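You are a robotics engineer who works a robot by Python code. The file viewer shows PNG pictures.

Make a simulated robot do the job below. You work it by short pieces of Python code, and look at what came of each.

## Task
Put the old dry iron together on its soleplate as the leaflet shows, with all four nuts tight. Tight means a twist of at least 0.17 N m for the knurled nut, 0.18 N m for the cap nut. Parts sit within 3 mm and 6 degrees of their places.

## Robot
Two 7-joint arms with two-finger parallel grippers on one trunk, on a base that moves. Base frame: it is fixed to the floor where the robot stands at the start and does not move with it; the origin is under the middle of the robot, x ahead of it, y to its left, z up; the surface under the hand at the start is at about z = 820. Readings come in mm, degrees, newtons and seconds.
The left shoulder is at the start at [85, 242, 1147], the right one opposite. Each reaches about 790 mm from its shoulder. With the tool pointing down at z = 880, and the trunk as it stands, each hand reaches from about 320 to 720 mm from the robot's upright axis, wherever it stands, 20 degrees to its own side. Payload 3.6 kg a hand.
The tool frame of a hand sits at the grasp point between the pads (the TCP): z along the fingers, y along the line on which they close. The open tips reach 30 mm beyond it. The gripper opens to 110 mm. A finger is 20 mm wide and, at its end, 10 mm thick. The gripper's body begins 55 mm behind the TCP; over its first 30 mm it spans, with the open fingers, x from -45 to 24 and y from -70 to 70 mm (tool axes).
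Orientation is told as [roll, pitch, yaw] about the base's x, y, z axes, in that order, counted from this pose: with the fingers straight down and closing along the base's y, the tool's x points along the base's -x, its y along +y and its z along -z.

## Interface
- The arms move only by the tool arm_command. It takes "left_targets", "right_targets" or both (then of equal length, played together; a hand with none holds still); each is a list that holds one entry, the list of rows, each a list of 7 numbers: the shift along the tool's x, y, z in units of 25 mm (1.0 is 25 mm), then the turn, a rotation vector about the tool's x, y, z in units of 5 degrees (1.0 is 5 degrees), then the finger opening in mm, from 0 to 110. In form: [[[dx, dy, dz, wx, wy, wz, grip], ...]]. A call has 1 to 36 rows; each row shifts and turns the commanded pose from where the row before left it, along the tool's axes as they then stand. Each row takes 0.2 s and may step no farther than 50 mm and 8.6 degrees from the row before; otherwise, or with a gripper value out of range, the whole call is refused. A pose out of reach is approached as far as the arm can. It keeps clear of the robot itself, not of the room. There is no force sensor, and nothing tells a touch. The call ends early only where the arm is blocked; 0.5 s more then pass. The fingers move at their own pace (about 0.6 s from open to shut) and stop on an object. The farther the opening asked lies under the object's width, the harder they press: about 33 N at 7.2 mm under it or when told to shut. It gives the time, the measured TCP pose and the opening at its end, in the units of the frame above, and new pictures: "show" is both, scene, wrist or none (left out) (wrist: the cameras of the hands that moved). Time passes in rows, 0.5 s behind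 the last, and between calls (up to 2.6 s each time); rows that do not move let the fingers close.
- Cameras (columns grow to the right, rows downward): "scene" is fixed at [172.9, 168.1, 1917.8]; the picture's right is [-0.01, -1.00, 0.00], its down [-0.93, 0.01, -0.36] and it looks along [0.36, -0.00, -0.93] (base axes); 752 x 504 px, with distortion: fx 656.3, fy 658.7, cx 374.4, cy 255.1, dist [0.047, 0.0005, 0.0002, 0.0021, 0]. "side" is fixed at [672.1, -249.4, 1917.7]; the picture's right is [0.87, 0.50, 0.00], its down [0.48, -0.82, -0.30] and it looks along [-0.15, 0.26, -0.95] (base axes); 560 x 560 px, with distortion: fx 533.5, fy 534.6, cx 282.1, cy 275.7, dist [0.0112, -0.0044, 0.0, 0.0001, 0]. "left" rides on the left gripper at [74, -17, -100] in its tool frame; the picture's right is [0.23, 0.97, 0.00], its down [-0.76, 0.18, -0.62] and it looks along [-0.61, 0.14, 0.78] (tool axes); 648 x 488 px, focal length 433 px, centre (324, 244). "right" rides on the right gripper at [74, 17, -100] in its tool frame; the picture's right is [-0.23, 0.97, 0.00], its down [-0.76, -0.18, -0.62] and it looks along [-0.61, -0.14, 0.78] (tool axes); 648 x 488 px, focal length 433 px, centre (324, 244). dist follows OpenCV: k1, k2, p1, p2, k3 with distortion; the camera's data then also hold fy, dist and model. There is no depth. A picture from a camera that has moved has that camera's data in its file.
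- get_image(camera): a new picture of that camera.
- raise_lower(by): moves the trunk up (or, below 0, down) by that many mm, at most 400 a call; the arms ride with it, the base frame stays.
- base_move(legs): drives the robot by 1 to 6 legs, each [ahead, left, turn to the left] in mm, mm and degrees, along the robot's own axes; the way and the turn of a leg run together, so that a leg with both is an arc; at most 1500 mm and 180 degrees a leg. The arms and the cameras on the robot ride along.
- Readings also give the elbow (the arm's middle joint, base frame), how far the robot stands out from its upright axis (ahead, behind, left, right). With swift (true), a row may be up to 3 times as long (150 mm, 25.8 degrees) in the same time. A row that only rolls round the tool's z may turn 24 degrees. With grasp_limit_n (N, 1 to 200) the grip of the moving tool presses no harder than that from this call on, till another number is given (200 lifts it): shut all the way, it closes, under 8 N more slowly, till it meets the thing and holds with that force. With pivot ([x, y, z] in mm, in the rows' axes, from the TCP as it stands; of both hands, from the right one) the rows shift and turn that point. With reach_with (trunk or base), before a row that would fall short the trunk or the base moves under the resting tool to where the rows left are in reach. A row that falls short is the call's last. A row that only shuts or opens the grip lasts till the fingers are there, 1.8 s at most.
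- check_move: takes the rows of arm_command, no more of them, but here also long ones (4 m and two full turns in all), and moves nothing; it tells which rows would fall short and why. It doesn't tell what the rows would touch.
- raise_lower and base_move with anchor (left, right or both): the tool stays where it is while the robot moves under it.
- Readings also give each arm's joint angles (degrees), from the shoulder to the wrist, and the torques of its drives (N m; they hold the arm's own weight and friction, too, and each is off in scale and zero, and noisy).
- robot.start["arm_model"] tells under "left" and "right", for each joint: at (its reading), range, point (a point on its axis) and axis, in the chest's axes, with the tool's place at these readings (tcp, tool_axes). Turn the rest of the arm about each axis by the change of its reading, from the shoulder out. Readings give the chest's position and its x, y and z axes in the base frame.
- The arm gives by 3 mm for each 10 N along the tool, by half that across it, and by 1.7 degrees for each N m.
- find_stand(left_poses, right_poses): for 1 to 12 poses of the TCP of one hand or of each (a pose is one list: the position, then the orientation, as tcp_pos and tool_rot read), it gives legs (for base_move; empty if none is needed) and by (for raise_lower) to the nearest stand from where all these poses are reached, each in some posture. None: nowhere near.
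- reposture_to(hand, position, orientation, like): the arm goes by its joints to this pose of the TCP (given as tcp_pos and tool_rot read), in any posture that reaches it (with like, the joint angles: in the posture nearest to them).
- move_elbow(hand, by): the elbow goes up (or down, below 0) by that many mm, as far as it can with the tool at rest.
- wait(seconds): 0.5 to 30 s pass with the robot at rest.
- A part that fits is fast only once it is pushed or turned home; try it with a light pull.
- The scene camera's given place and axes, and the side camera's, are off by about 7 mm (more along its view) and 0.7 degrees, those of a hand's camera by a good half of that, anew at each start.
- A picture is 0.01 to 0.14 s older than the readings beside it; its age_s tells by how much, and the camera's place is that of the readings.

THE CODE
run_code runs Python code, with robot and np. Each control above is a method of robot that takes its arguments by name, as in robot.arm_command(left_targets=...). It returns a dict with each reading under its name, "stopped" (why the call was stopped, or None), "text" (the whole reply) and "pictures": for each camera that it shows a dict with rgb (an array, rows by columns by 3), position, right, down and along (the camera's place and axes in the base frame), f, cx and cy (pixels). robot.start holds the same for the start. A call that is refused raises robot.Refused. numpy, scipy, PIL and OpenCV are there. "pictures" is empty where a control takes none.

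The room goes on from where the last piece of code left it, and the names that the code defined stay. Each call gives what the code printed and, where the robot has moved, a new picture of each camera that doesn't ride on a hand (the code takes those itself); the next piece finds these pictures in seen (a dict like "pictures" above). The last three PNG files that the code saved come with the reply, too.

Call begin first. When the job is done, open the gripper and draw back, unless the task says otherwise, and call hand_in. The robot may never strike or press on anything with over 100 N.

Request:
begin()

```text
The code runs in /workdir/runs/start0.
t: 0.0
left_tcp_pos: [341.3, 276.3, 1098.0]
left_tool_rot: [0.0, -0.1, 0.0]
left_opening: 110.1
left_joint angles: [123.1, 68.8, -82.9, 133.0, 163.9, -131.6, 116.2]
left_joint torques: [6.35, -2.31, 7.61, -3.42, -0.02, 0.06, -0.11]
left_elbow: [209.5, 523.6, 1204.0]
right_tcp_pos: [467.2, -37.8, 1087.8]
right_tool_rot: [0.0, 0.1, 0.0]
right_opening: 110.0
right_joint angles: [121.2, 17.8, -92.4, 94.2, -107.2, 113.2, -140.8]
right_joint torques: [13.36, 1.26, 6.07, -1.75, 0.03, -0.14, -0.15]
right_elbow: [371.2, -311.4, 1256.9]
trunk travel left (down, up): [-264.0, 499.0]
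robot x, y, heading: [-2.2, 0.4, 0.1]
stands out: [525.0, 272.0, 586.0, 367.0]
chest position: [67.5, 0.5, 1151.0]
chest axes: [[0.9832, 0.0, -0.1823], [0.0, 1.0, -0.0001], [0.1823, 0.0001, 0.9832]]
at 0 s; pictures: scene, side
```

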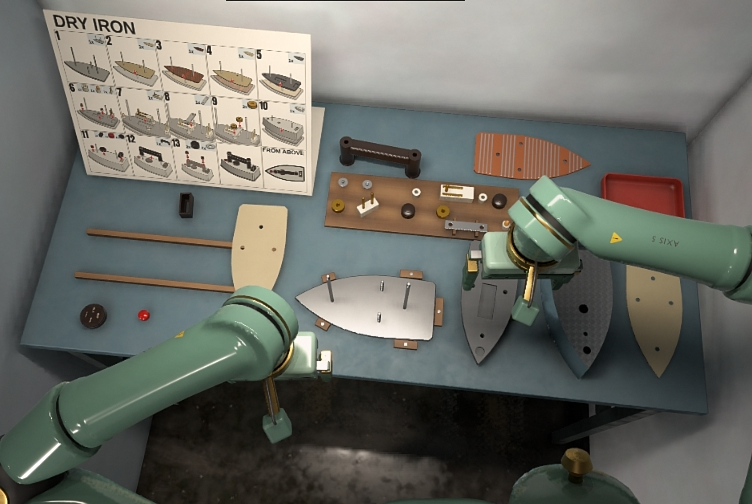

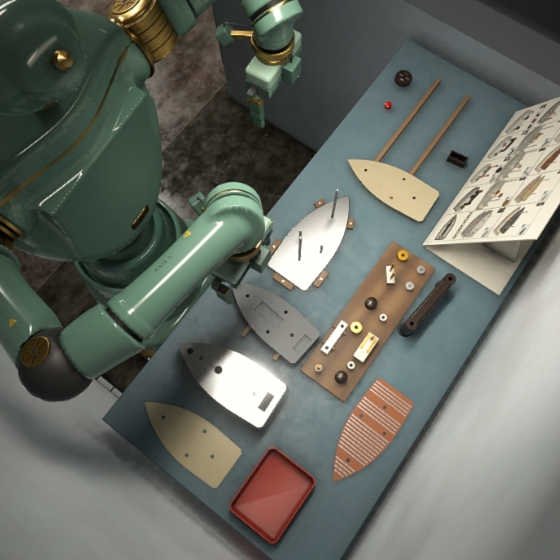

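```python
import cv2, json
from PIL import Image
print(robot.start.keys())
print(robot.start['arm_model'])
for k,p in robot.start['pictures'].items():
    print(k,{a:b for a,b in p.items() if a!='rgb'})
s=robot.start['pictures']['scene']['rgb']
Image.fromarray(s[0:210,30:330]).resize((1500,1050),Image.LANCZOS).save('a.png')
Image.fromarray(s[120:400,280:720]).resize((1540,980),Image.LANCZOS).save('b.png')
r=robot.get_image(camera='left'); print(r['text']); Image.fromarray(r['pictures']['left']['rgb']).save('l.png')
```

```text
dict_keys(['stopped', 'text', 't', 'left_tcp_pos', 'left_tool_rot', 'left_opening', 'left_joint angles', 'left_joint torques', 'left_elbow', 'right_tcp_pos', 'right_tool_rot', 'right_opening', 'right_joint angles', 'right_joint torques', 'right_elbow', 'trunk travel left (down, up)', 'robot x, y, heading', 'stands out', 'chest position', 'chest axes', 'pictures', 'arm_model'])
{'left': {'at': [123.1, 68.78, -82.93, 132.97, 163.86, -131.61, 116.16], 'range': [[-66.0, 170.0], [-23.0, 147.0], [-147.0, 147.0], [2.0, 144.0], [-164.0, 164.0], [-164.0, 164.0], [-172.0, 172.0]], 'point': [[19.3, 173.5, 0.2], [19.3, 241.6, 0.2], [47.7, 328.8, 18.7], [134.5, 521.9, 79.7], [183.7, 451.9, 124.6], [244.6, 275.9, 185.4], [254.7, 275.9, 131.4]], 'axis': [[0.0, -1.0, -0.0001], [-0.5465, -0.0001, 0.8374], [-0.3031, -0.9322, -0.198], [0.6384, -0.0444, -0.7684], [-0.311, 0.8983, -0.3103], [-0.8561, 0.3811, 0.3492], [-0.183, 0.0005, 0.9831]], 'slides': [False, False, False, False, False, False, False], 'tcp': [279.4, 275.8, -1.4], 'tool_axes': [[-0.9831, -0.0013, -0.183], [-0.0011, 1.0, -0.0007], [0.183, -0.0005, -0.9831]]}, 'right': {'at': [121.23, 17.83, -92.36, 94.23, -107.16, 113.19, -140.75], 'range': [[-66.0, 170.0], [-23.0, 147.0], [-147.0, 147.0], [2.0, 144.0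], [-164.0, 164.0], [-164.0, 164.0], [-172.0, 172.0]], 'point': [[19.3, -173.8, 0.2], [19.3, -241.9, 0.1], [95.5, -270.5, 46.4], [281.5, -309.7, 157.9], [326.2, -227.0, 180.5], [369.7, -36.9, 197.5], [379.7, -36.9, 143.5]], 'axis': [[0.0, -1.0, -0.0001], [0.519, 0.0001, -0.8548], [0.8137, -0.3063, 0.494], [-0.5077, 0.0391, 0.8606], [0.2221, 0.9711, 0.0869], [-0.4479, 0.6704, -0.5916], [0.1819, -0.0001, -0.9833]], 'slides': [False, False, False, False, False, False, False], 'tcp': [404.3, -36.9, 10.7], 'tool_axes': [[-0.9833, -0.0003, -0.1819], [-0.0003, 1.0, -0.0001], [0.1819, -0.0001, -0.9833]]}}
scene {'position': array([ 172.9,  168.1, 1917.8]), 'right': array([-0.0056, -1.    ,  0.    ]), 'down': array([-0.9334,  0.0052, -0.3588]), 'along': array([ 0.3588, -0.002 , -0.9334]), 'f': 656.3, 'cx': 374.4, 'cy': 255.1, 'fy': 658.7, 'dist': array([0.047 , 0.0005, 0.0002, 0.0021, 0.    ]), 'model': 'radial', 'age_s': 0.059}
right {'position': array([ 392.5,  -19.7, 1186.7]), 'right': array([ 2.249e-01,  9.744e-01, -4.000e-04]), 'down': array([ 0.7621, -0.1758,  0.6231]), 'along': array([ 0.607 , -0.1404, -0.7822]), 'f': 432.6, 'cx': 324.0, 'cy': 244.0, 'age_s': 0.02}
left {'position': array([ 267.3,  258.7, 1197.9]), 'right': array([-2.282e-01,  9.737e-01, -8.000e-04]), 'down': array([0.761 , 0.1788, 0.6237]), 'along': array([ 0.6073,  0.1418, -0.7817]), 'f': 432.6, 'cx': 324.0, 'cy': 244.0, 'age_s': 0.035}
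side {'position': array([ 672.1, -249.4, 1917.7]), 'right': array([0.8657, 0.5006, 0.    ]), 'down': array([ 0.477 , -0.8249, -0.3033]), 'along': array([-0.1519,  0.2626, -0.9529]), 'f': 533.5, 'cx': 282.1, 'cy': 275.7, 'fy': 534.6, 'dist': array([ 0.0112, -0.0044,  0.    ,  0.0001,  0.    ]), 'model': 'radial', 'age_s': 0.073}
taken
at 0 s; pictures: a.png, b.png, l.png
```

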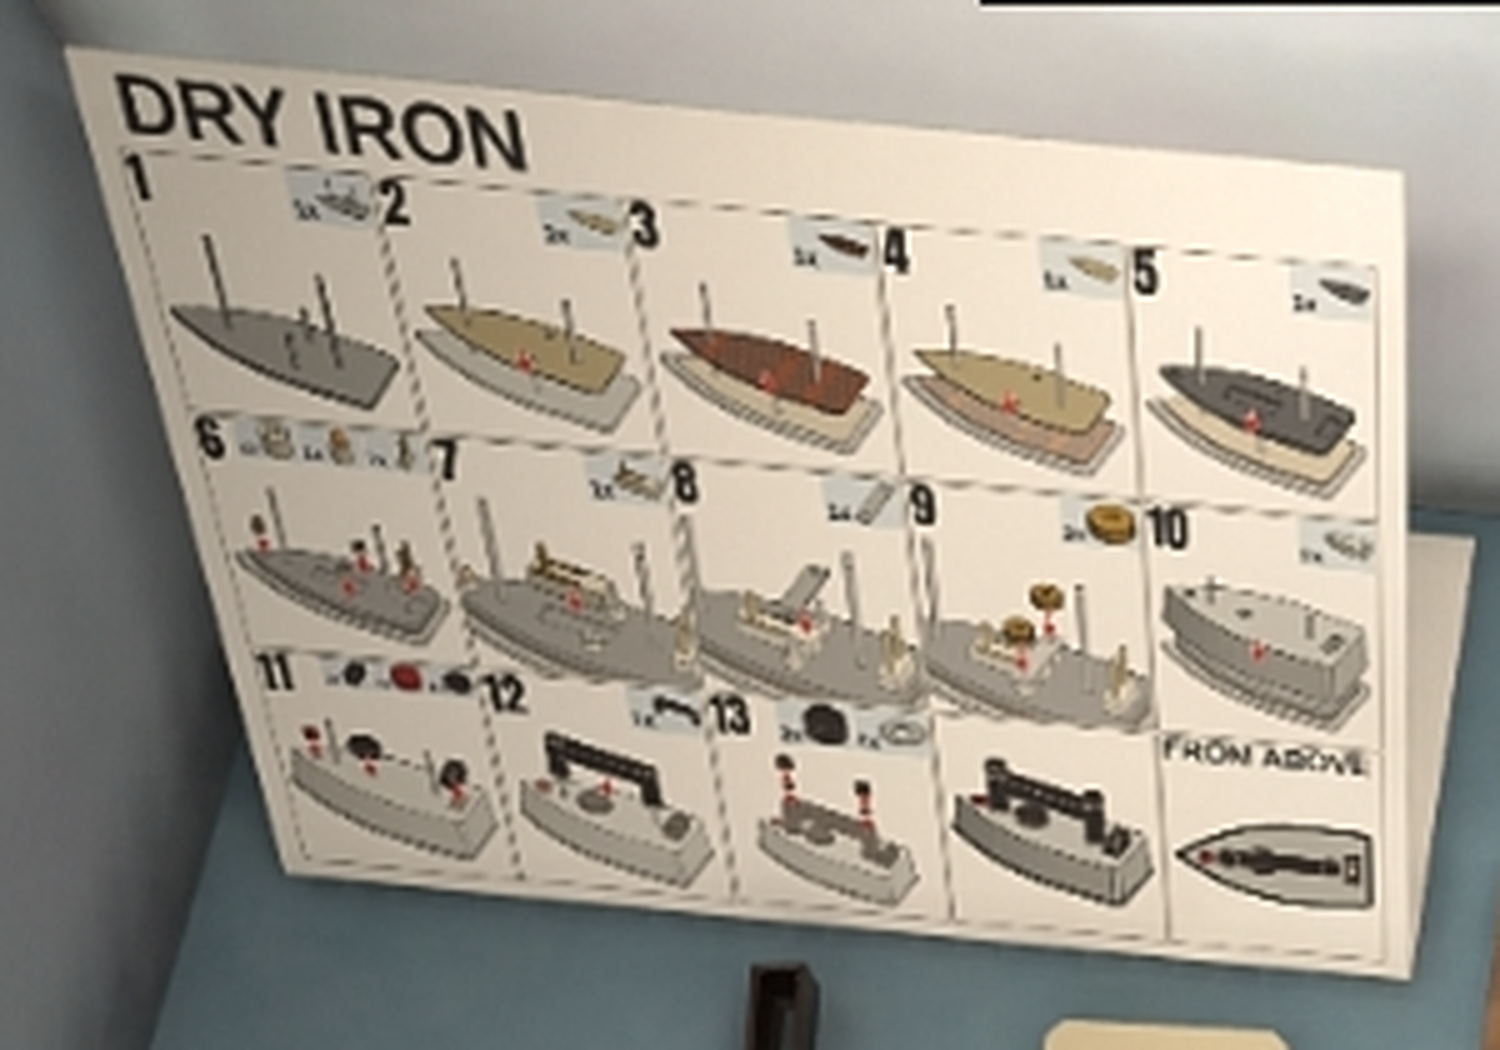

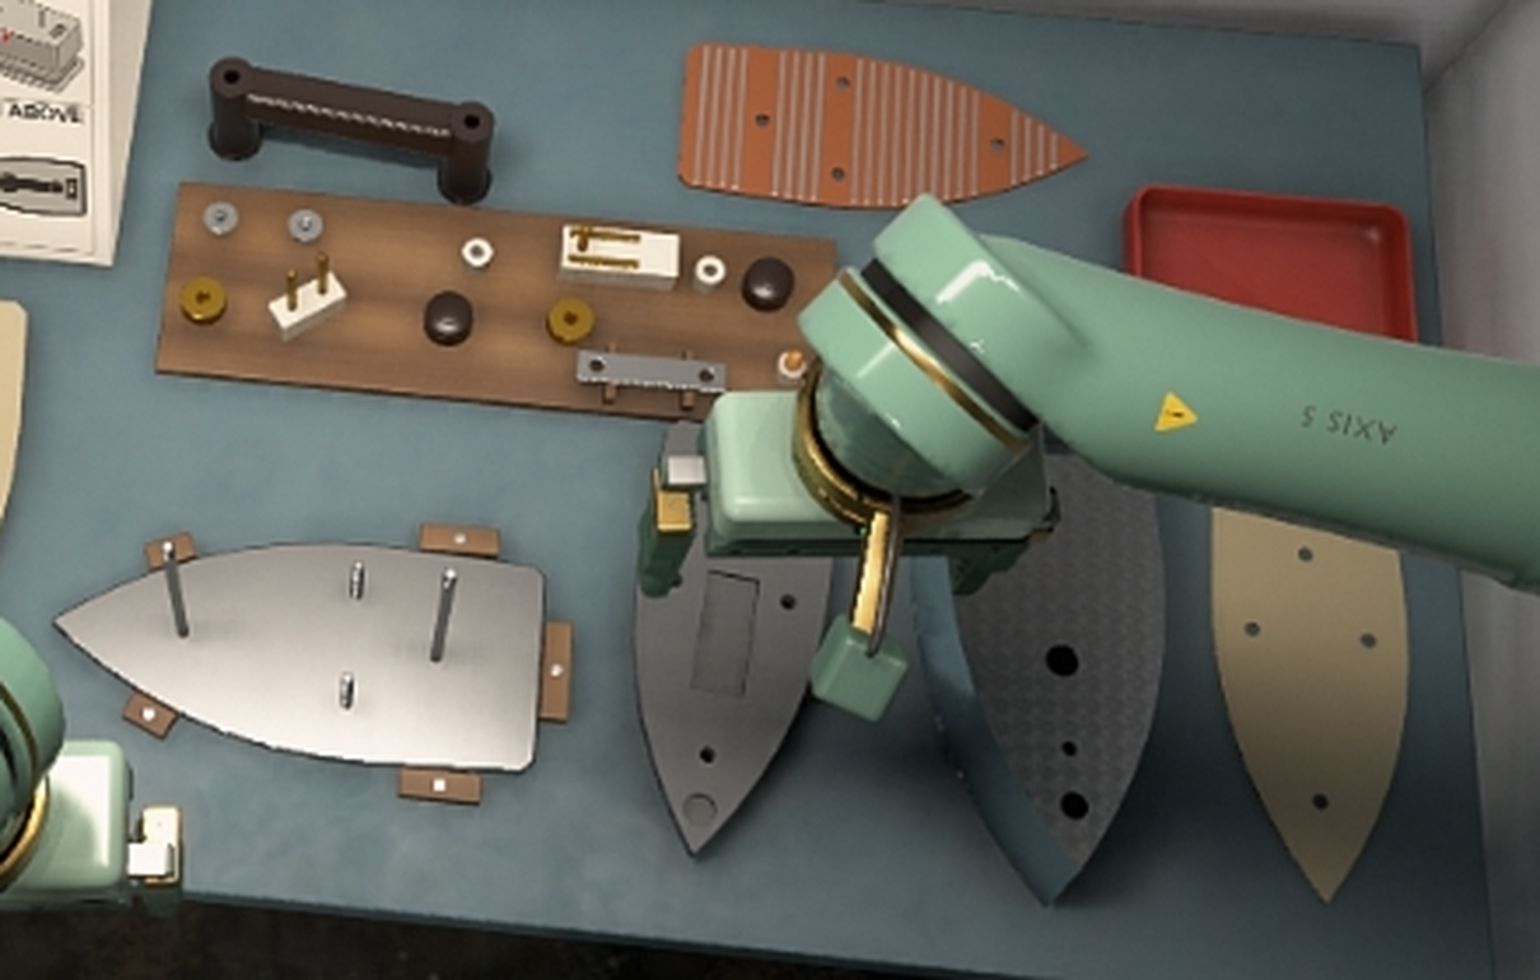

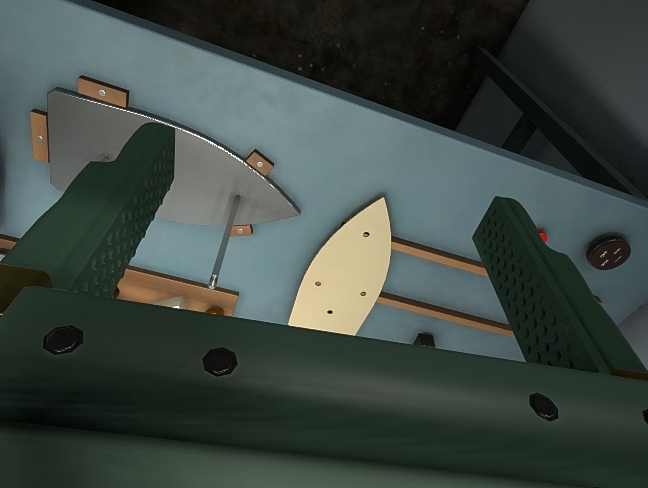

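```python
lib = r'''
import numpy as np, cv2, json, pickle
from PIL import Image, ImageDraw
from scipy.spatial.transform import Rotation as Rot
np.set_printoptions(precision=2,suppress=True,linewidth=150)
R0=np.diag([-1.,1,-1])
def rpy2R(rpy): return Rot.from_euler('xyz',rpy,degrees=True).as_matrix()@R0
def R2rpy(R): return Rot.from_matrix(R@R0).as_euler('xyz',degrees=True)
def camK(p):
    return np.array([[p['f'],0,p['cx']],[0,p.get('fy',p['f']),p['cy']],[0,0,1.]])
def camR(p):
    M=np.array([p['right'],p['down'],p['along']],float)
    U,_,V=np.linalg.svd(M); return U@V
def ray(p,uv):
    d=np.array(p.get('dist',np.zeros(5)),float)
    n=cv2.undistortPoints(np.array(uv,float).reshape(-1,1,2),camK(p),d).reshape(-1,2)
    v=np.c_[n,np.ones(len(n))]@camR(p)
    return v/np.linalg.norm(v,axis=1,keepdims=True)
def onz(p,uv,z):
    v=ray(p,uv); c=np.array(p['position'],float)
    r=c+v*((z-c[2])/v[:,2])[:,None]
    return r[0] if np.ndim(uv)==1 else r
def proj(p,X):
    X2=np.array(X,float).reshape(-1,3)
    Xc=(X2-p['position'])@camR(p).T
    d=np.array(p.get('dist',np.zeros(5)),float)
    uv,_=cv2.projectPoints(Xc,np.zeros(3),np.zeros(3),camK(p),d)
    uv=uv.reshape(-1,2)
    return uv[0] if np.ndim(X)==1 else uv
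def tri(obs):
    A=np.zeros((3,3));b=np.zeros(3)
    for p,uv in obs:
        v=ray(p,uv)[0];M=np.eye(3)-np.outer(v,v);A+=M;b+=M@p['position']
    X=np.linalg.solve(A,b)
    return X,[np.round(proj(p,X)-np.array(uv),1) for p,uv in obs]
'''
open('lib.py','w').write(lib); exec(lib)
S=robot.start['pictures']['scene']; D=robot.start['pictures']['side']
for n,uv in dict(leaf_bl=(87,175),leaf_br=(312,196),sole_tip=(296,297),sole_rear=(434,311),mica1=(258,250),dial=(92,316),lens=(144,315),shroud=(186,207),handle=(380,160),elem=(520,155),plate=(490,300),cover=(582,300),mica2=(655,300),tray=(640,195),tbl_fl=(20,345),tbl_fr=(706,413),tbl_br=(686,131)).items():
    print(n,onz(S,uv,820))
print(tri([(S,(296,297)),(D,(350,197))]))
print(tri([(S,(144,315)),(D,(388,105))]))
print(tri([(S,(311,34)),(D,(497,244))]))
print(tri([(S,(312,196)),(D,(423,245))]))
print(tri([(S,(590,164)),(D,(336,479))]))
print(tri([(S,(659,377)),(D,(146,402))]))
```

```text
leaf_bl [757.38 701.32 820.  ]
leaf_br [712.58 280.9  820.  ]
sole_tip [517.45 303.31 820.  ]
sole_rear [490.88  63.04 820.  ]
mica1 [605.84 374.83 820.  ]
dial [485.93 652.12 820.  ]
lens [486.93 563.8  820.  ]
shroud [691.23 511.78 820.  ]
handle [787.24 154.11 820.  ]
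elem [ 795.81 -111.07  820.  ]
plate [510.28 -35.1  820.  ]
cover [ 509.71 -193.89  820.  ]
mica2 [ 509.37 -318.43  820.  ]
tray [ 710.18 -322.9   820.  ]
tbl_fl [436.76 763.92 820.  ]
tbl_fr [ 319.5  -368.11  820.  ]
tbl_br [ 843.81 -428.16  820.  ]
(array([530.99, 309.46, 780.75]), [array([-0.7, -0.6]), array([-0.7,  0.3])])
(array([496.94, 576.4 , 785.68]), [array([-0.1, -0.1]), array([-0.1,  0.1])])
(array([ 840.09,  240.78, 1077.12]), [array([14.4, 13.9]), array([16.2, -9.3])])
(array([731.09, 285.37, 783.96]), [array([-0.4, -0.4]), array([-0.4,  0.2])])
(array([ 794.34, -250.8 ,  787.43]), [array([-0.7, -0.5]), array([-0.8,  0.3])])
(array([ 384.14, -316.39,  786.76]), [array([-0.9, -0.5]), array([-0.7,  0.2])])
at 0 s; pictures: none, as the robot has not moved
```

```python
Image.fromarray(D['rgb'][60:320,400:560]).resize((640,1040),Image.LANCZOS).save('a.png')
print(tri([(S,(311,34)),(D,(535,238))]))
print(tri([(S,(311,34)),(D,(550,238))]))
print(tri([(S,(87,175)),(D,(530,108))]))
lib2 = r'''
ST={}
CMD={}
GRIP={'left':110.,'right':110.}
def upd(r):
    for k,v in r.items():
        if k not in('pictures','text'): ST[k]=v
    return r
def pose(h): return np.array(ST[h+'_tcp_pos'],float), rpy2R(ST[h+'_tool_rot'])
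def sync(h): CMD[h]=pose(h)
def st(h):
    print(h,'t',ST['t'],'pos',ST[h+'_tcp_pos'],'rot',ST[h+'_tool_rot'],'open',ST[h+'_opening'],'cmd',CMD[h][0],R2rpy(CMD[h][1]),'J',ST[h+'_joint angles'])
def mkrows(p0,Ra,p1,Rb,g0,g1,v=40,w=8,n=None):
    rv=Rot.from_matrix(Ra.T@Rb).as_rotvec(degrees=True)
    d=np.linalg.norm(p1-p0)
    if n is None: n=max(1,int(np.ceil(max(d/v,np.linalg.norm(rv)/w)-1e-9)))
    rows=[];R=Ra.copy();dR=Rot.from_rotvec(rv/n,degrees=True).as_matrix()
    for i in range(n):
        dp=R.T@((p1-p0)/n)
        rows.append([*(dp/25),*(rv/n/5),float(g0+(g1-g0)*(i+1)/n)])
        R=R@dR
    return [[float(x) for x in r] for r in rows]
def send(h,rows,**kw):
    r=None
    for i in range(0,len(rows),36):
        r=upd(robot.arm_command(**{h+'_targets':[rows[i:i+36]]},**kw))
        if r['stopped']:
            print('STOPPED:',r['stopped']); sync(h); break
    return r
def asR(h,R):
    if R is None: return CMD[h][1]
    R=np.array(R,float)
    return rpy2R(R) if R.shape==(3,) else R
def path(h,wps,v=40,w=8,hold=0,**kw):
    p0,Ra=CMD[h];rows=[];g=GRIP[h]
    for wp in wps:
        p1=p0 if wp[0] is None else np.array(wp[0],float)
        Rb=Ra if (len(wp)<2 or wp[1] is None) else asR(h,wp[1])
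        vv=wp[2] if len(wp)>2 and wp[2] else v
        rows+=mkrows(p0,Ra,p1,Rb,g,g,vv,w)
        p0,Ra=p1,Rb
    rows+=[[0,0,0,0,0,0,g]]*hold
    CMD[h]=(p0,Ra)
    return send(h,rows,**kw)
def go(h,p=None,R=None,v=40,w=8,hold=0,**kw): return path(h,[(p,R)],v,w,hold,**kw)
def rel(h,d,**kw): return go(h,CMD[h][0]+np.array(d,float),**kw)
def grip(h,g,n=1,**kw):
    GRIP[h]=float(g)
    return send(h,[[0,0,0,0,0,0,float(g)]]*n,**kw)
def check(h,p,R=None):
    p0,Ra=CMD[h];Rb=asR(h,R)
    rows=mkrows(p0,Ra,np.array(p,float),Rb,GRIP[h],GRIP[h],50,8.5)
    if len(rows)>36: rows=mkrows(p0,Ra,np.array(p,float),Rb,GRIP[h],GRIP[h],n=36)
    return robot.check_move(**{h+'_targets':[rows]})['text']
PICS={}
def snap(c,name=None):
    r=robot.get_image(camera=c);p=r['pictures'][c]
    if c in('left','right'): p['tcp']=pose(c)
    if name: PICS[name]=p
    return p
def show(p,fn='a.png',box=None,s=2,rot=False,grid=0):
    im=p['rgb'] if isinstance(p,dict) else p
    if box is None: box=(0,0,im.shape[1],im.shape[0])
    x0,y0,x1,y1=[int(b) for b in box]
    I=Image.fromarray(im).crop((x0,y0,x1,y1));I=I.resize((int(I.width*s),int(I.height*s)),Image.BICUBIC)
    if grid:
        d=ImageDraw.Draw(I)
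        for x in range((x0//grid+1)*grid,x1,grid):
            X=(x-x0+.5)*s; d.line([X,0,X,8],fill=(255,255,0)); d.text((X+2,8),str(x),fill=(255,255,0))
        for y in range((y0//grid+1)*grid,y1,grid):
            Y=(y-y0+.5)*s; d.line([0,Y,8,Y],fill=(255,255,0)); d.text((10,Y-4),str(y),fill=(255,255,0))
    if rot: I=I.rotate(180)
    I.save(fn)
'''
open('lib2.py','w').write(lib2); exec(lib2)
upd(robot.start); sync('left'); sync('right')
print(check('left',[620,480,1080],[0,-40,0]))
```

```text
(array([ 879.07,  264.84, 1060.18]), [array([0.5, 0.6]), array([ 0.7, -0.3])])
(array([ 896.33,  272.94, 1051.78]), [array([-3.7, -4.6]), array([-5.3,  2.3])])
(array([795.89, 737.74, 772.65]), [array([-6. , -6.1]), array([-6.2,  3.4])])
every row is in reach
at 0 s; pictures: scene, side, a.png
```

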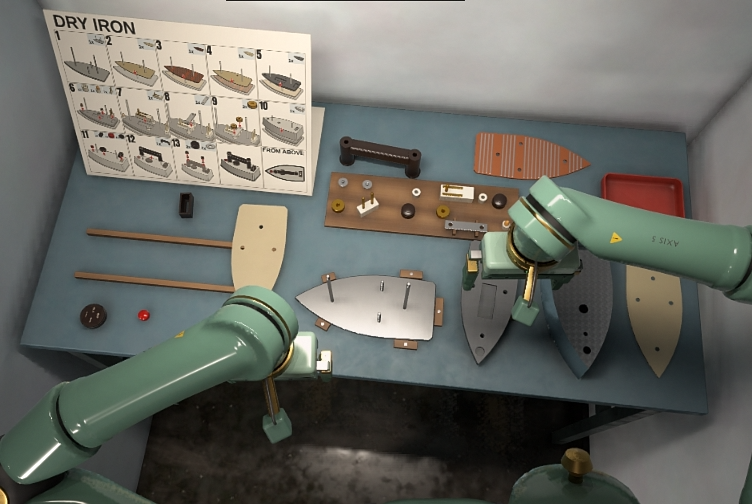

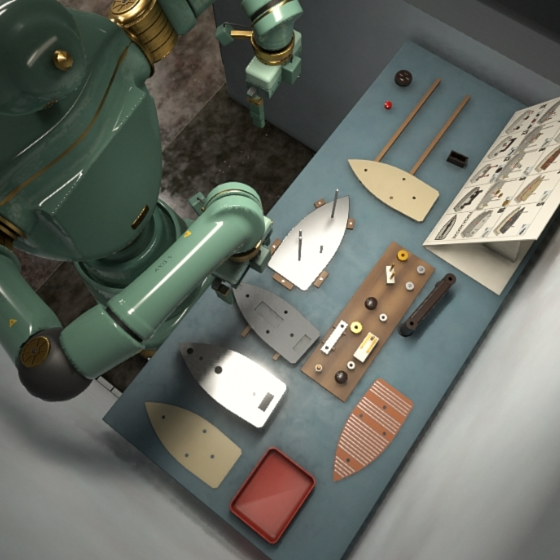

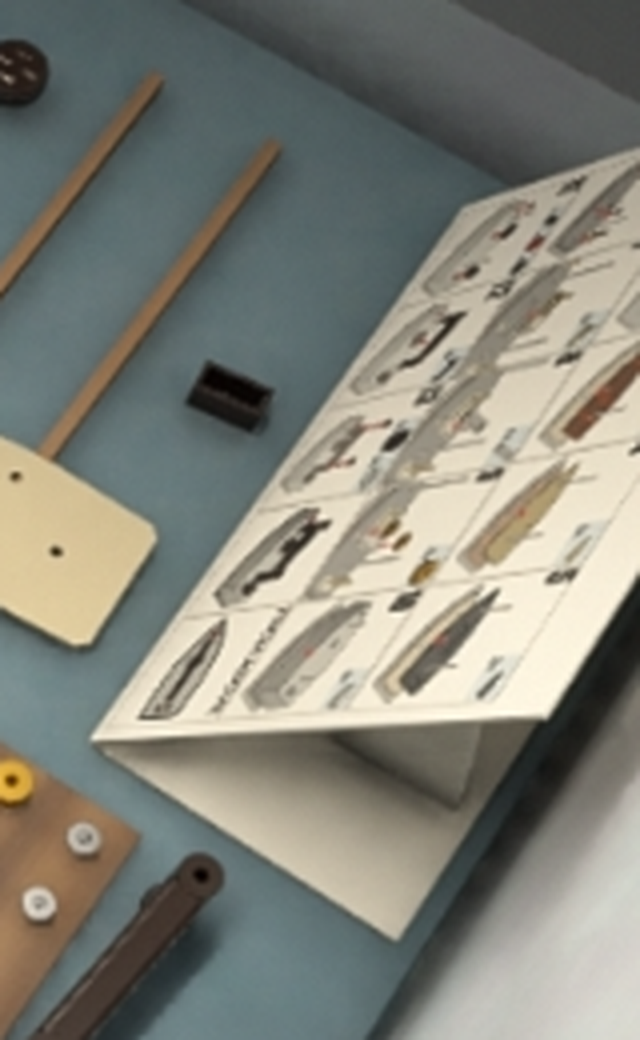

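```python
print(check('left',[660,480,1040],[0,-40,0]))
r=go('left',[660,480,1040],[0,-40,0]); st('left')
p=snap('left','leaf0'); show(p,'a.png',s=2.2,rot=True)
```

```text
every row is in reach
left t 2.6 pos [658.4, 480.7, 1040.6] rot [0.1, -39.7, 0.1] open 110.1 cmd [ 660.  480. 1040.] [  0. -40.   0.] J [87.9, 61.7, -63.1, 75.0, 93.5, -76.1, 33.1]
at 3 s; pictures: scene, side, a.png
```

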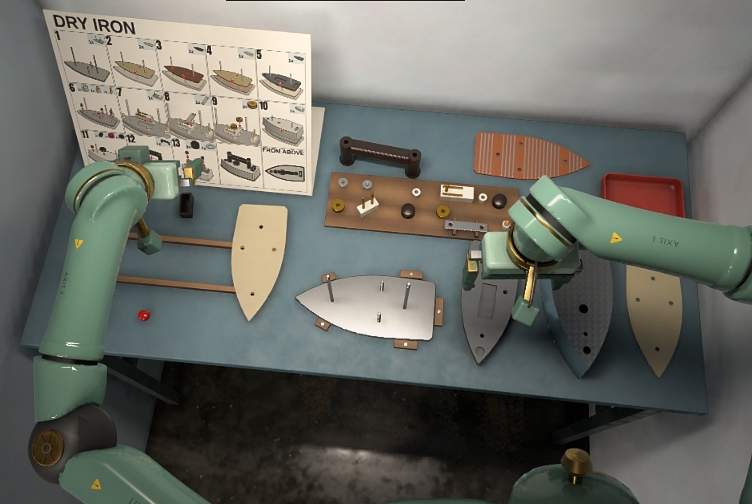

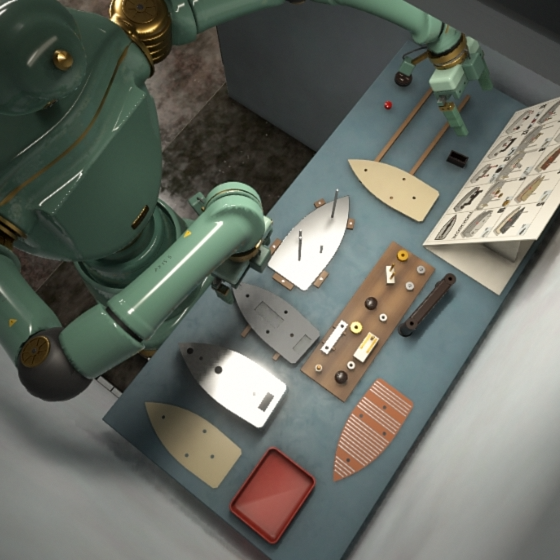

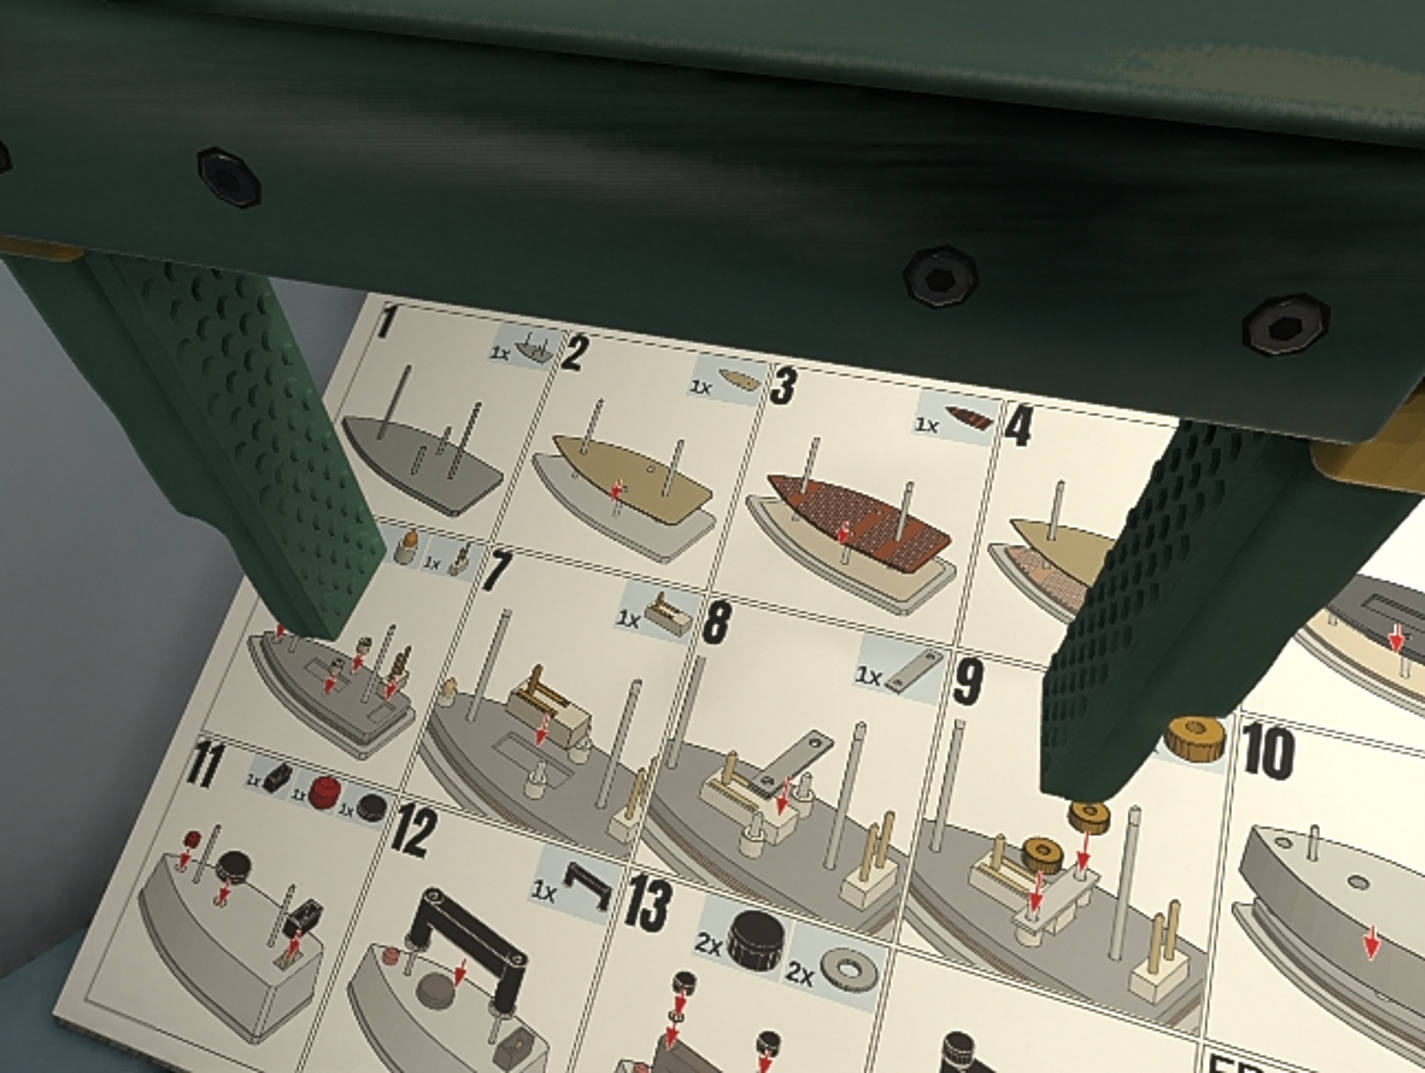

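```python
r=go('left',[735,585,965],[0,-35,0]); st('left')
p=snap('left','leaf1'); show(p,'a.png',box=(60,0,600,360),s=2.8,rot=True)
r=go('left',[725,440,960],[0,-35,0]); st('left')
p=snap('left','leaf2'); show(p,'b.png',box=(60,0,600,360),s=2.8,rot=True)
r=go('left',[705,330,940],[0,-30,0]); st('left')
p=snap('left','leaf3'); show(p,'c.png',box=(60,0,600,360),s=2.8,rot=True)
```

```text
left t 4.5 pos [712.6, 554.6, 987.0] rot [0.1, -36.3, 0.1] open 110.1 cmd [735. 585. 965.] [  0. -35.   0.] J [94.0, 39.2, -58.1, 19.1, 96.6, -71.2, -6.1]
left t 5.8 pos [703.9, 408.9, 981.1] rot [0.3, -36.4, 0.2] open 110.1 cmd [725. 440. 960.] [  0. -35.   0.] J [86.8, 49.1, -67.9, 67.7, 86.6, -73.6, 39.0]
left t 6.8 pos [681.4, 299.6, 961.1] rot [0.3, -31.6, 0.1] open 110.1 cmd [705. 330. 940.] [  0. -30.   0.] J [88.2, 43.3, -74.1, 79.3, 84.8, -82.7, 60.7]
at 7 s; pictures: scene, side, a.png, b.png, c.png
```

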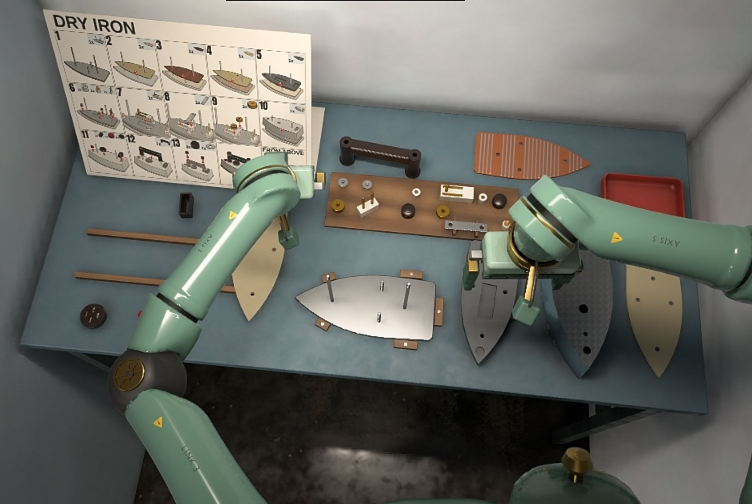

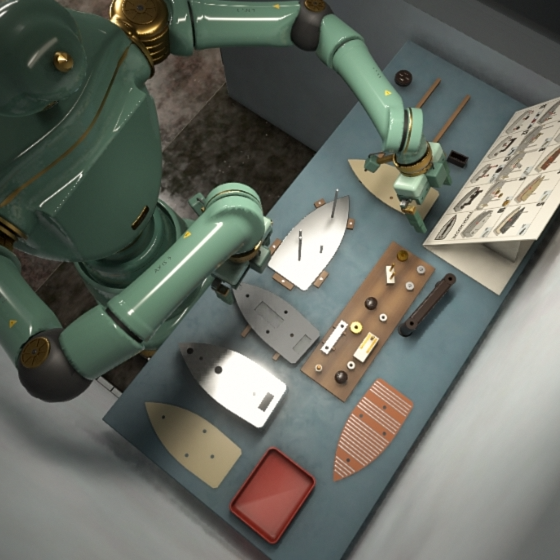

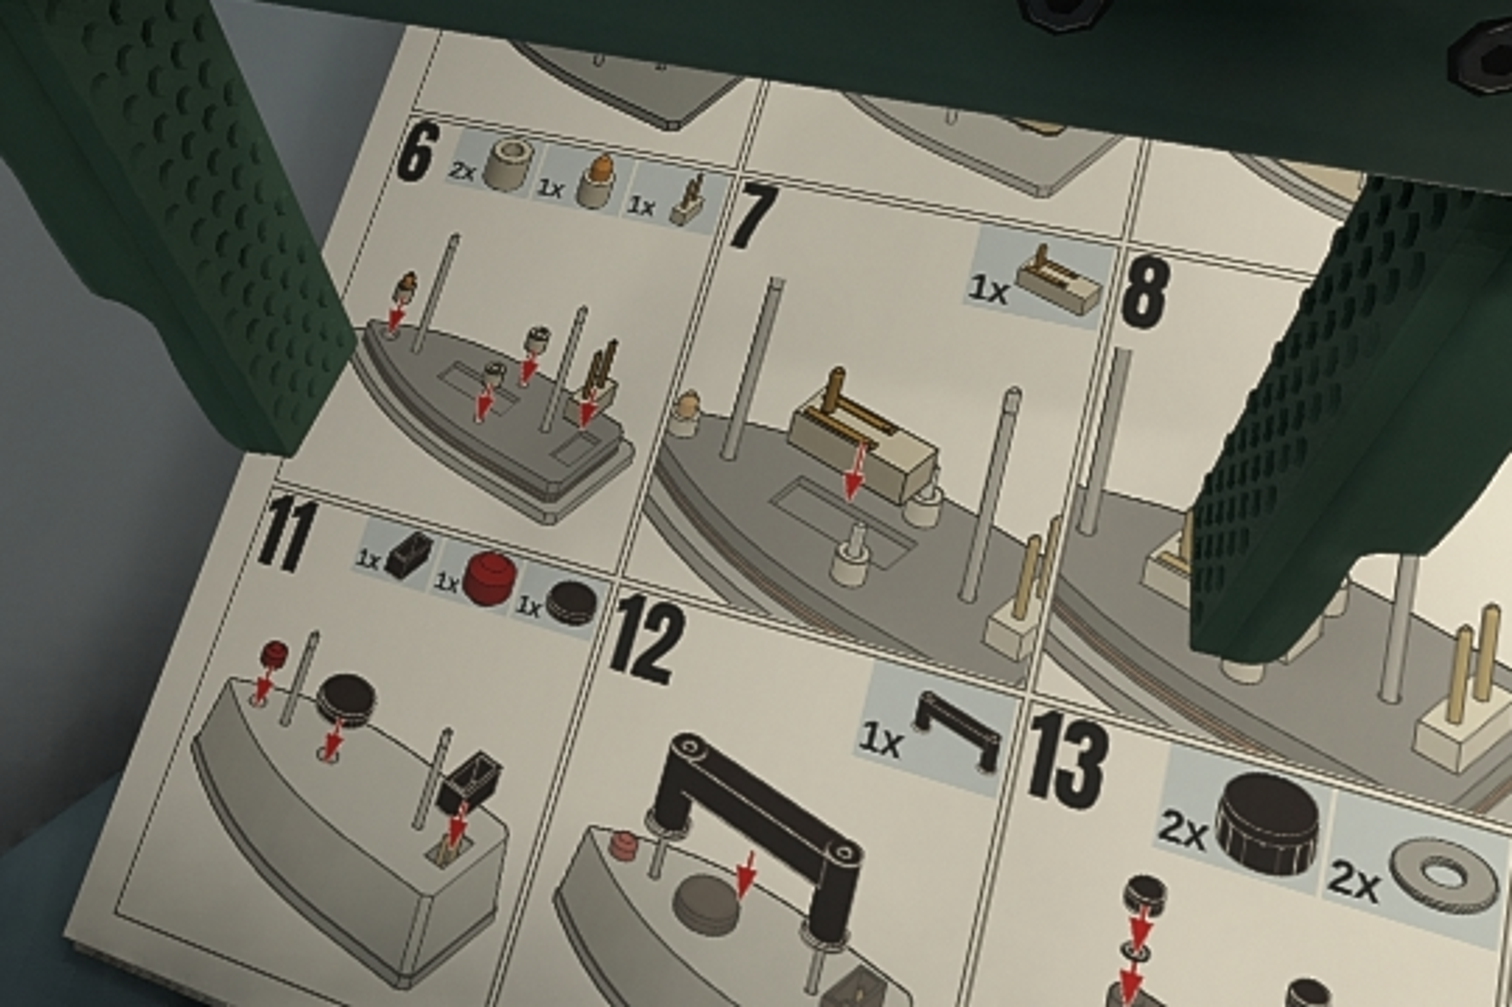

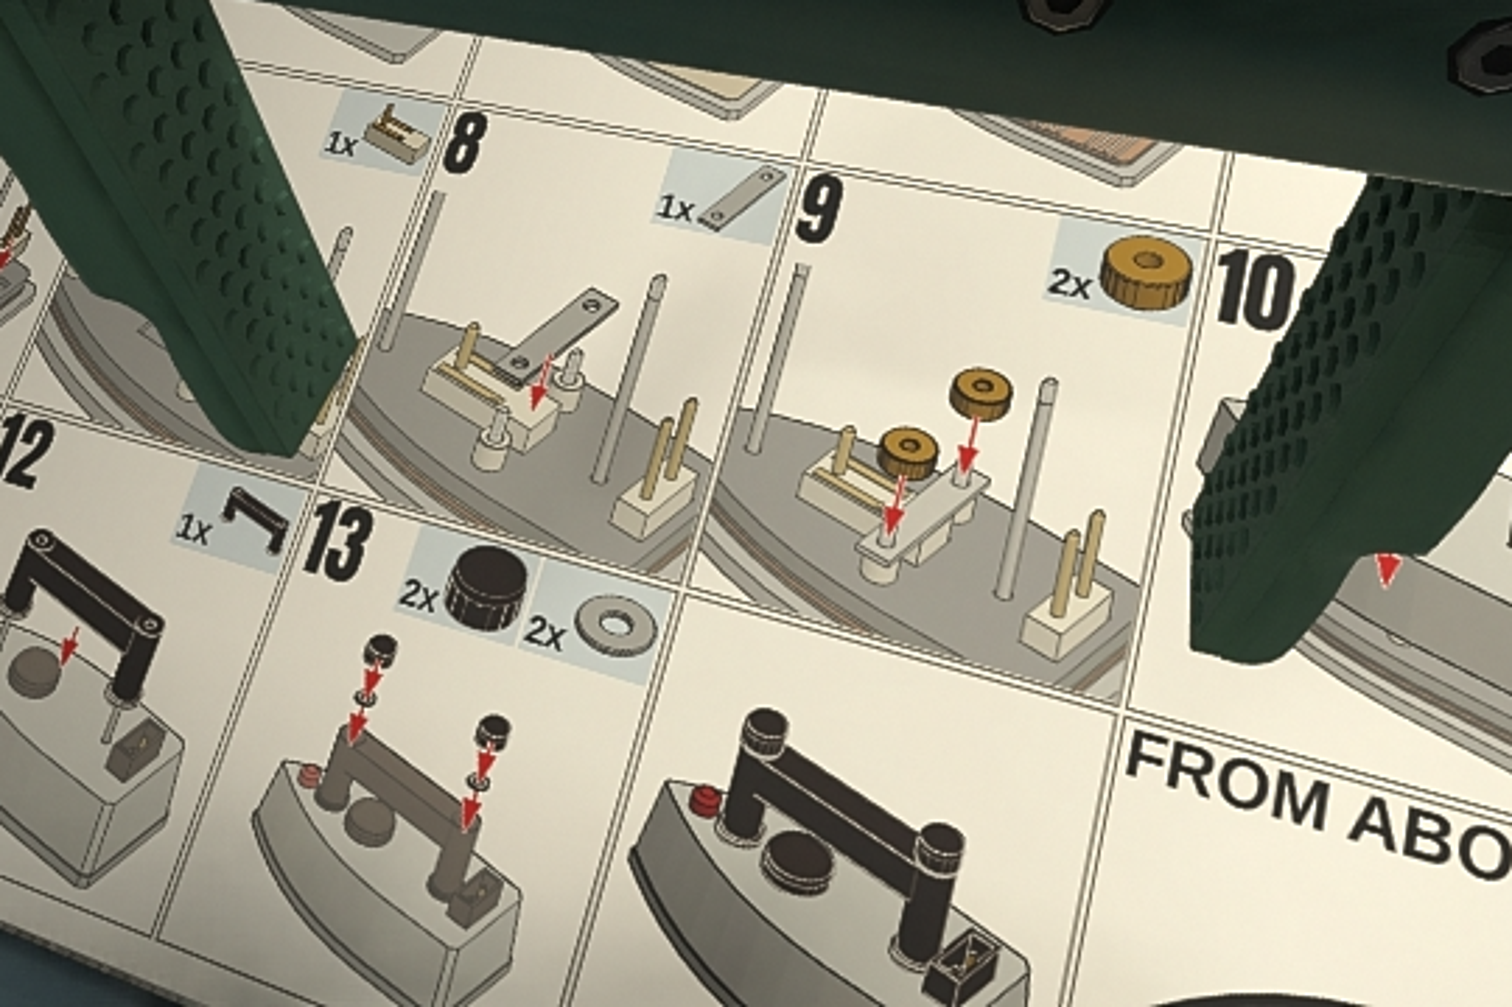

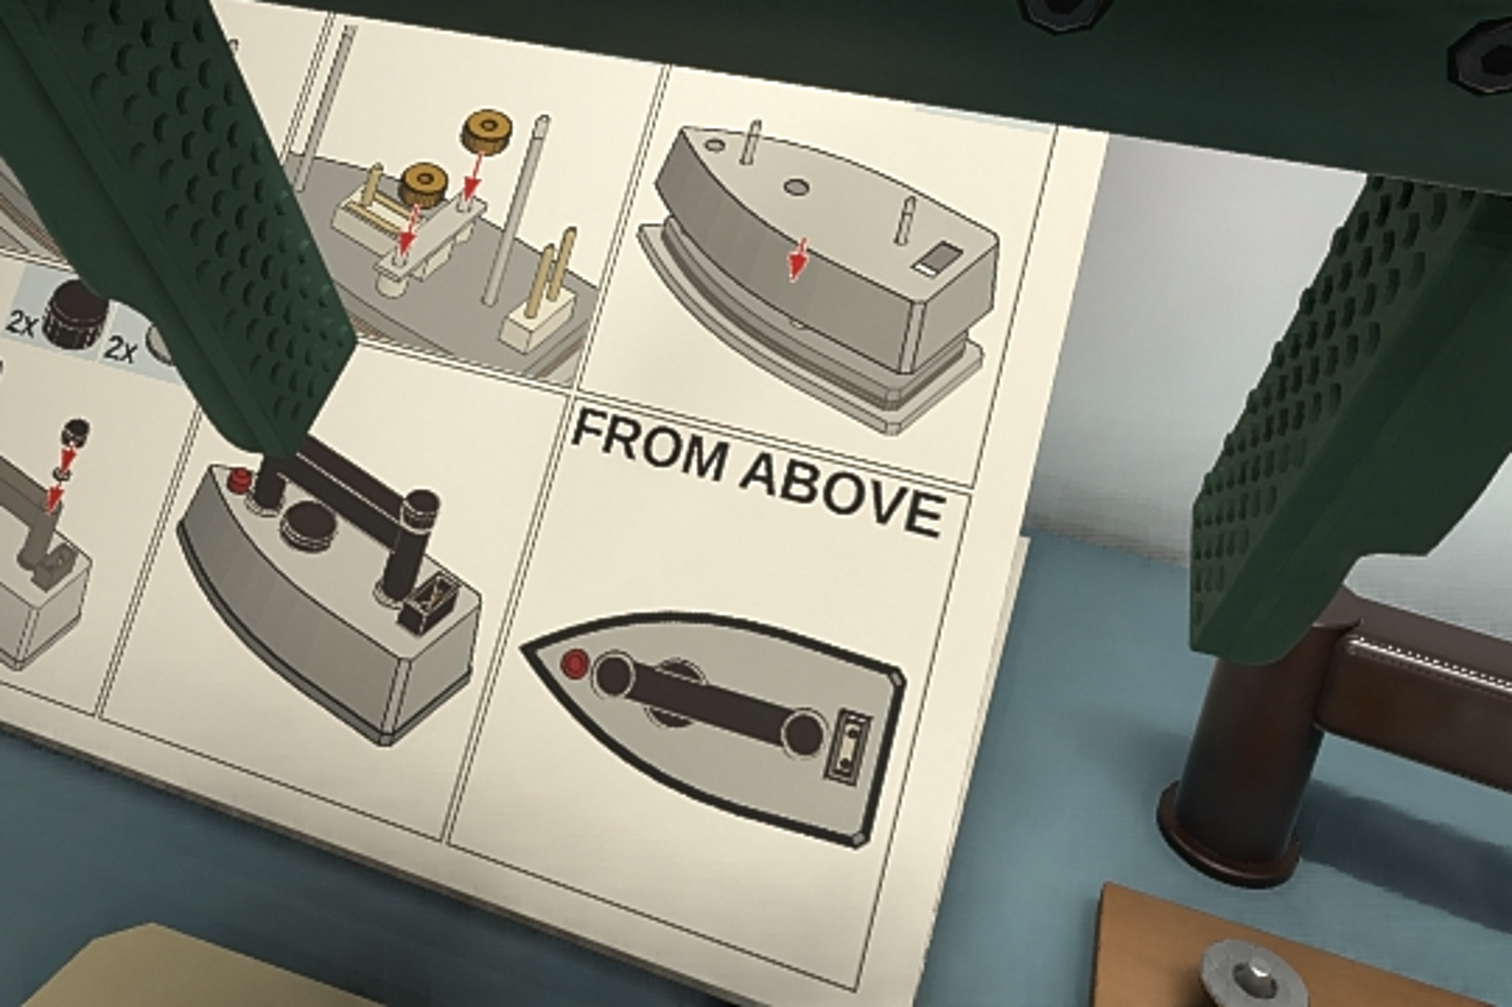

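```python
print(r['text'])
lib3=r'''
def send(h,rows,tol=4,**kw):
    r=None
    for i in range(0,len(rows),36):
        r=upd(robot.arm_command(**{h+'_targets':[rows[i:i+36]]},**kw))
        extra=[l for l in r['text'].split('\n') if not any(l.startswith(k+':') for k in r.keys())]
        ex=' | '.join(extra)
        if r['stopped'] or 'short' in ex or 'reach' in ex:
            print('STOPPED/SHORT:',r['stopped'],ex); sync(h); ST['bad']=True; return r
        if ex.strip(): print('NOTE:',ex)
    ST['bad']=False
    e=pose(h)[0]-CMD[h][0]
    if np.linalg.norm(e)>tol: print('WARN off by',e)
    return r
'''
open('lib3.py','w').write(lib3); exec(lib3)
sync('left')
r=go('left',[600,330,1000],[0,0,0]); st('left'); print(r['text'])
p=snap('left','s1'); show(p,'a.png',s=2.2,rot=True)
```

```text
t: 6.8
left_tcp_pos: [681.4, 299.6, 961.1]
left_tool_rot: [0.3, -31.6, 0.1]
left_opening: 110.1
left_joint angles: [88.2, 43.3, -74.1, 79.3, 84.8, -82.7, 60.7]
left_joint torques: [13.55, 0.91, 10.32, 1.56, -0.34, 0.18, -0.13]
left_elbow: [326.7, 434.1, 1102.6]
right_tcp_pos: [467.2, -37.8, 1088.1]
right_tool_rot: [0.0, 0.1, 0.0]
right_opening: 110.0
right_joint angles: [121.5, 17.8, -92.3, 94.2, -107.0, 113.4, -140.9]
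right_joint torques: [13.22, 2.02, 5.79, -2.07, 0.09, -0.2, -0.19]
right_elbow: [368.1, -307.8, 1253.6]
left joints allow a turn about the tool's z of: [230.0, -110.0]
trunk travel left (down, up): [-264.0, 499.0]
robot x, y, heading: [-2.2, 0.4, 0.1]
stands out: [706.0, 272.0, 508.0, 367.0]
chest position: [65.9, 0.2, 1149.8]
chest axes: [[0.983, 0.0001, -0.1835], [-0.0001, 1.0, -0.0002], [0.1835, 0.0002, 0.983]]
left t 8.0 pos [601.7, 329.9, 1001.5] rot [-0.3, -0.1, -0.1] open 110.1 cmd [ 600.  330. 1000.] [0. 0. 0.] J [100.1, 42.9, -80.3, 70.1, 128.7, -122.0, 68.9]
t: 8.0
left_tcp_pos: [601.7, 329.9, 1001.5]
left_tool_rot: [-0.3, -0.1, -0.1]
left_opening: 110.1
left_joint angles: [100.1, 42.9, -80.3, 70.1, 128.7, -122.0, 68.9]
left_joint torques: [13.95, -0.4, 8.9, 0.19, 0.05, -0.04, -0.07]
left_elbow: [333.1, 432.8, 1151.7]
right_tcp_pos: [467.3, -38.0, 1087.9]
right_tool_rot: [0.0, 0.1, 0.0]
right_opening: 110.0
right_joint angles: [121.5, 17.8, -92.3, 94.2, -107.1, 113.4, -140.8]
right_joint torques: [13.47, 1.48, 6.22, -1.71, 0.1, -0.08, -0.19]
right_elbow: [368.1, -307.8, 1253.6]
left joints allow a turn about the tool's z of: [260.0, -130.0]
trunk travel left (down, up): [-264.0, 499.0]
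robot x, y, heading: [-2.2, 0.4, 0.1]
stands out: [657.0, 272.0, 501.0, 367.0]
chest position: [66.0, 0.2, 1149.8]
chest axes: [[0.983, 0.0, -0.1836], [0.0, 1.0, -0.0001], [0.1836, 0.0001, 0.983]]
at 8 s; pictures: scene, side, a.png
```

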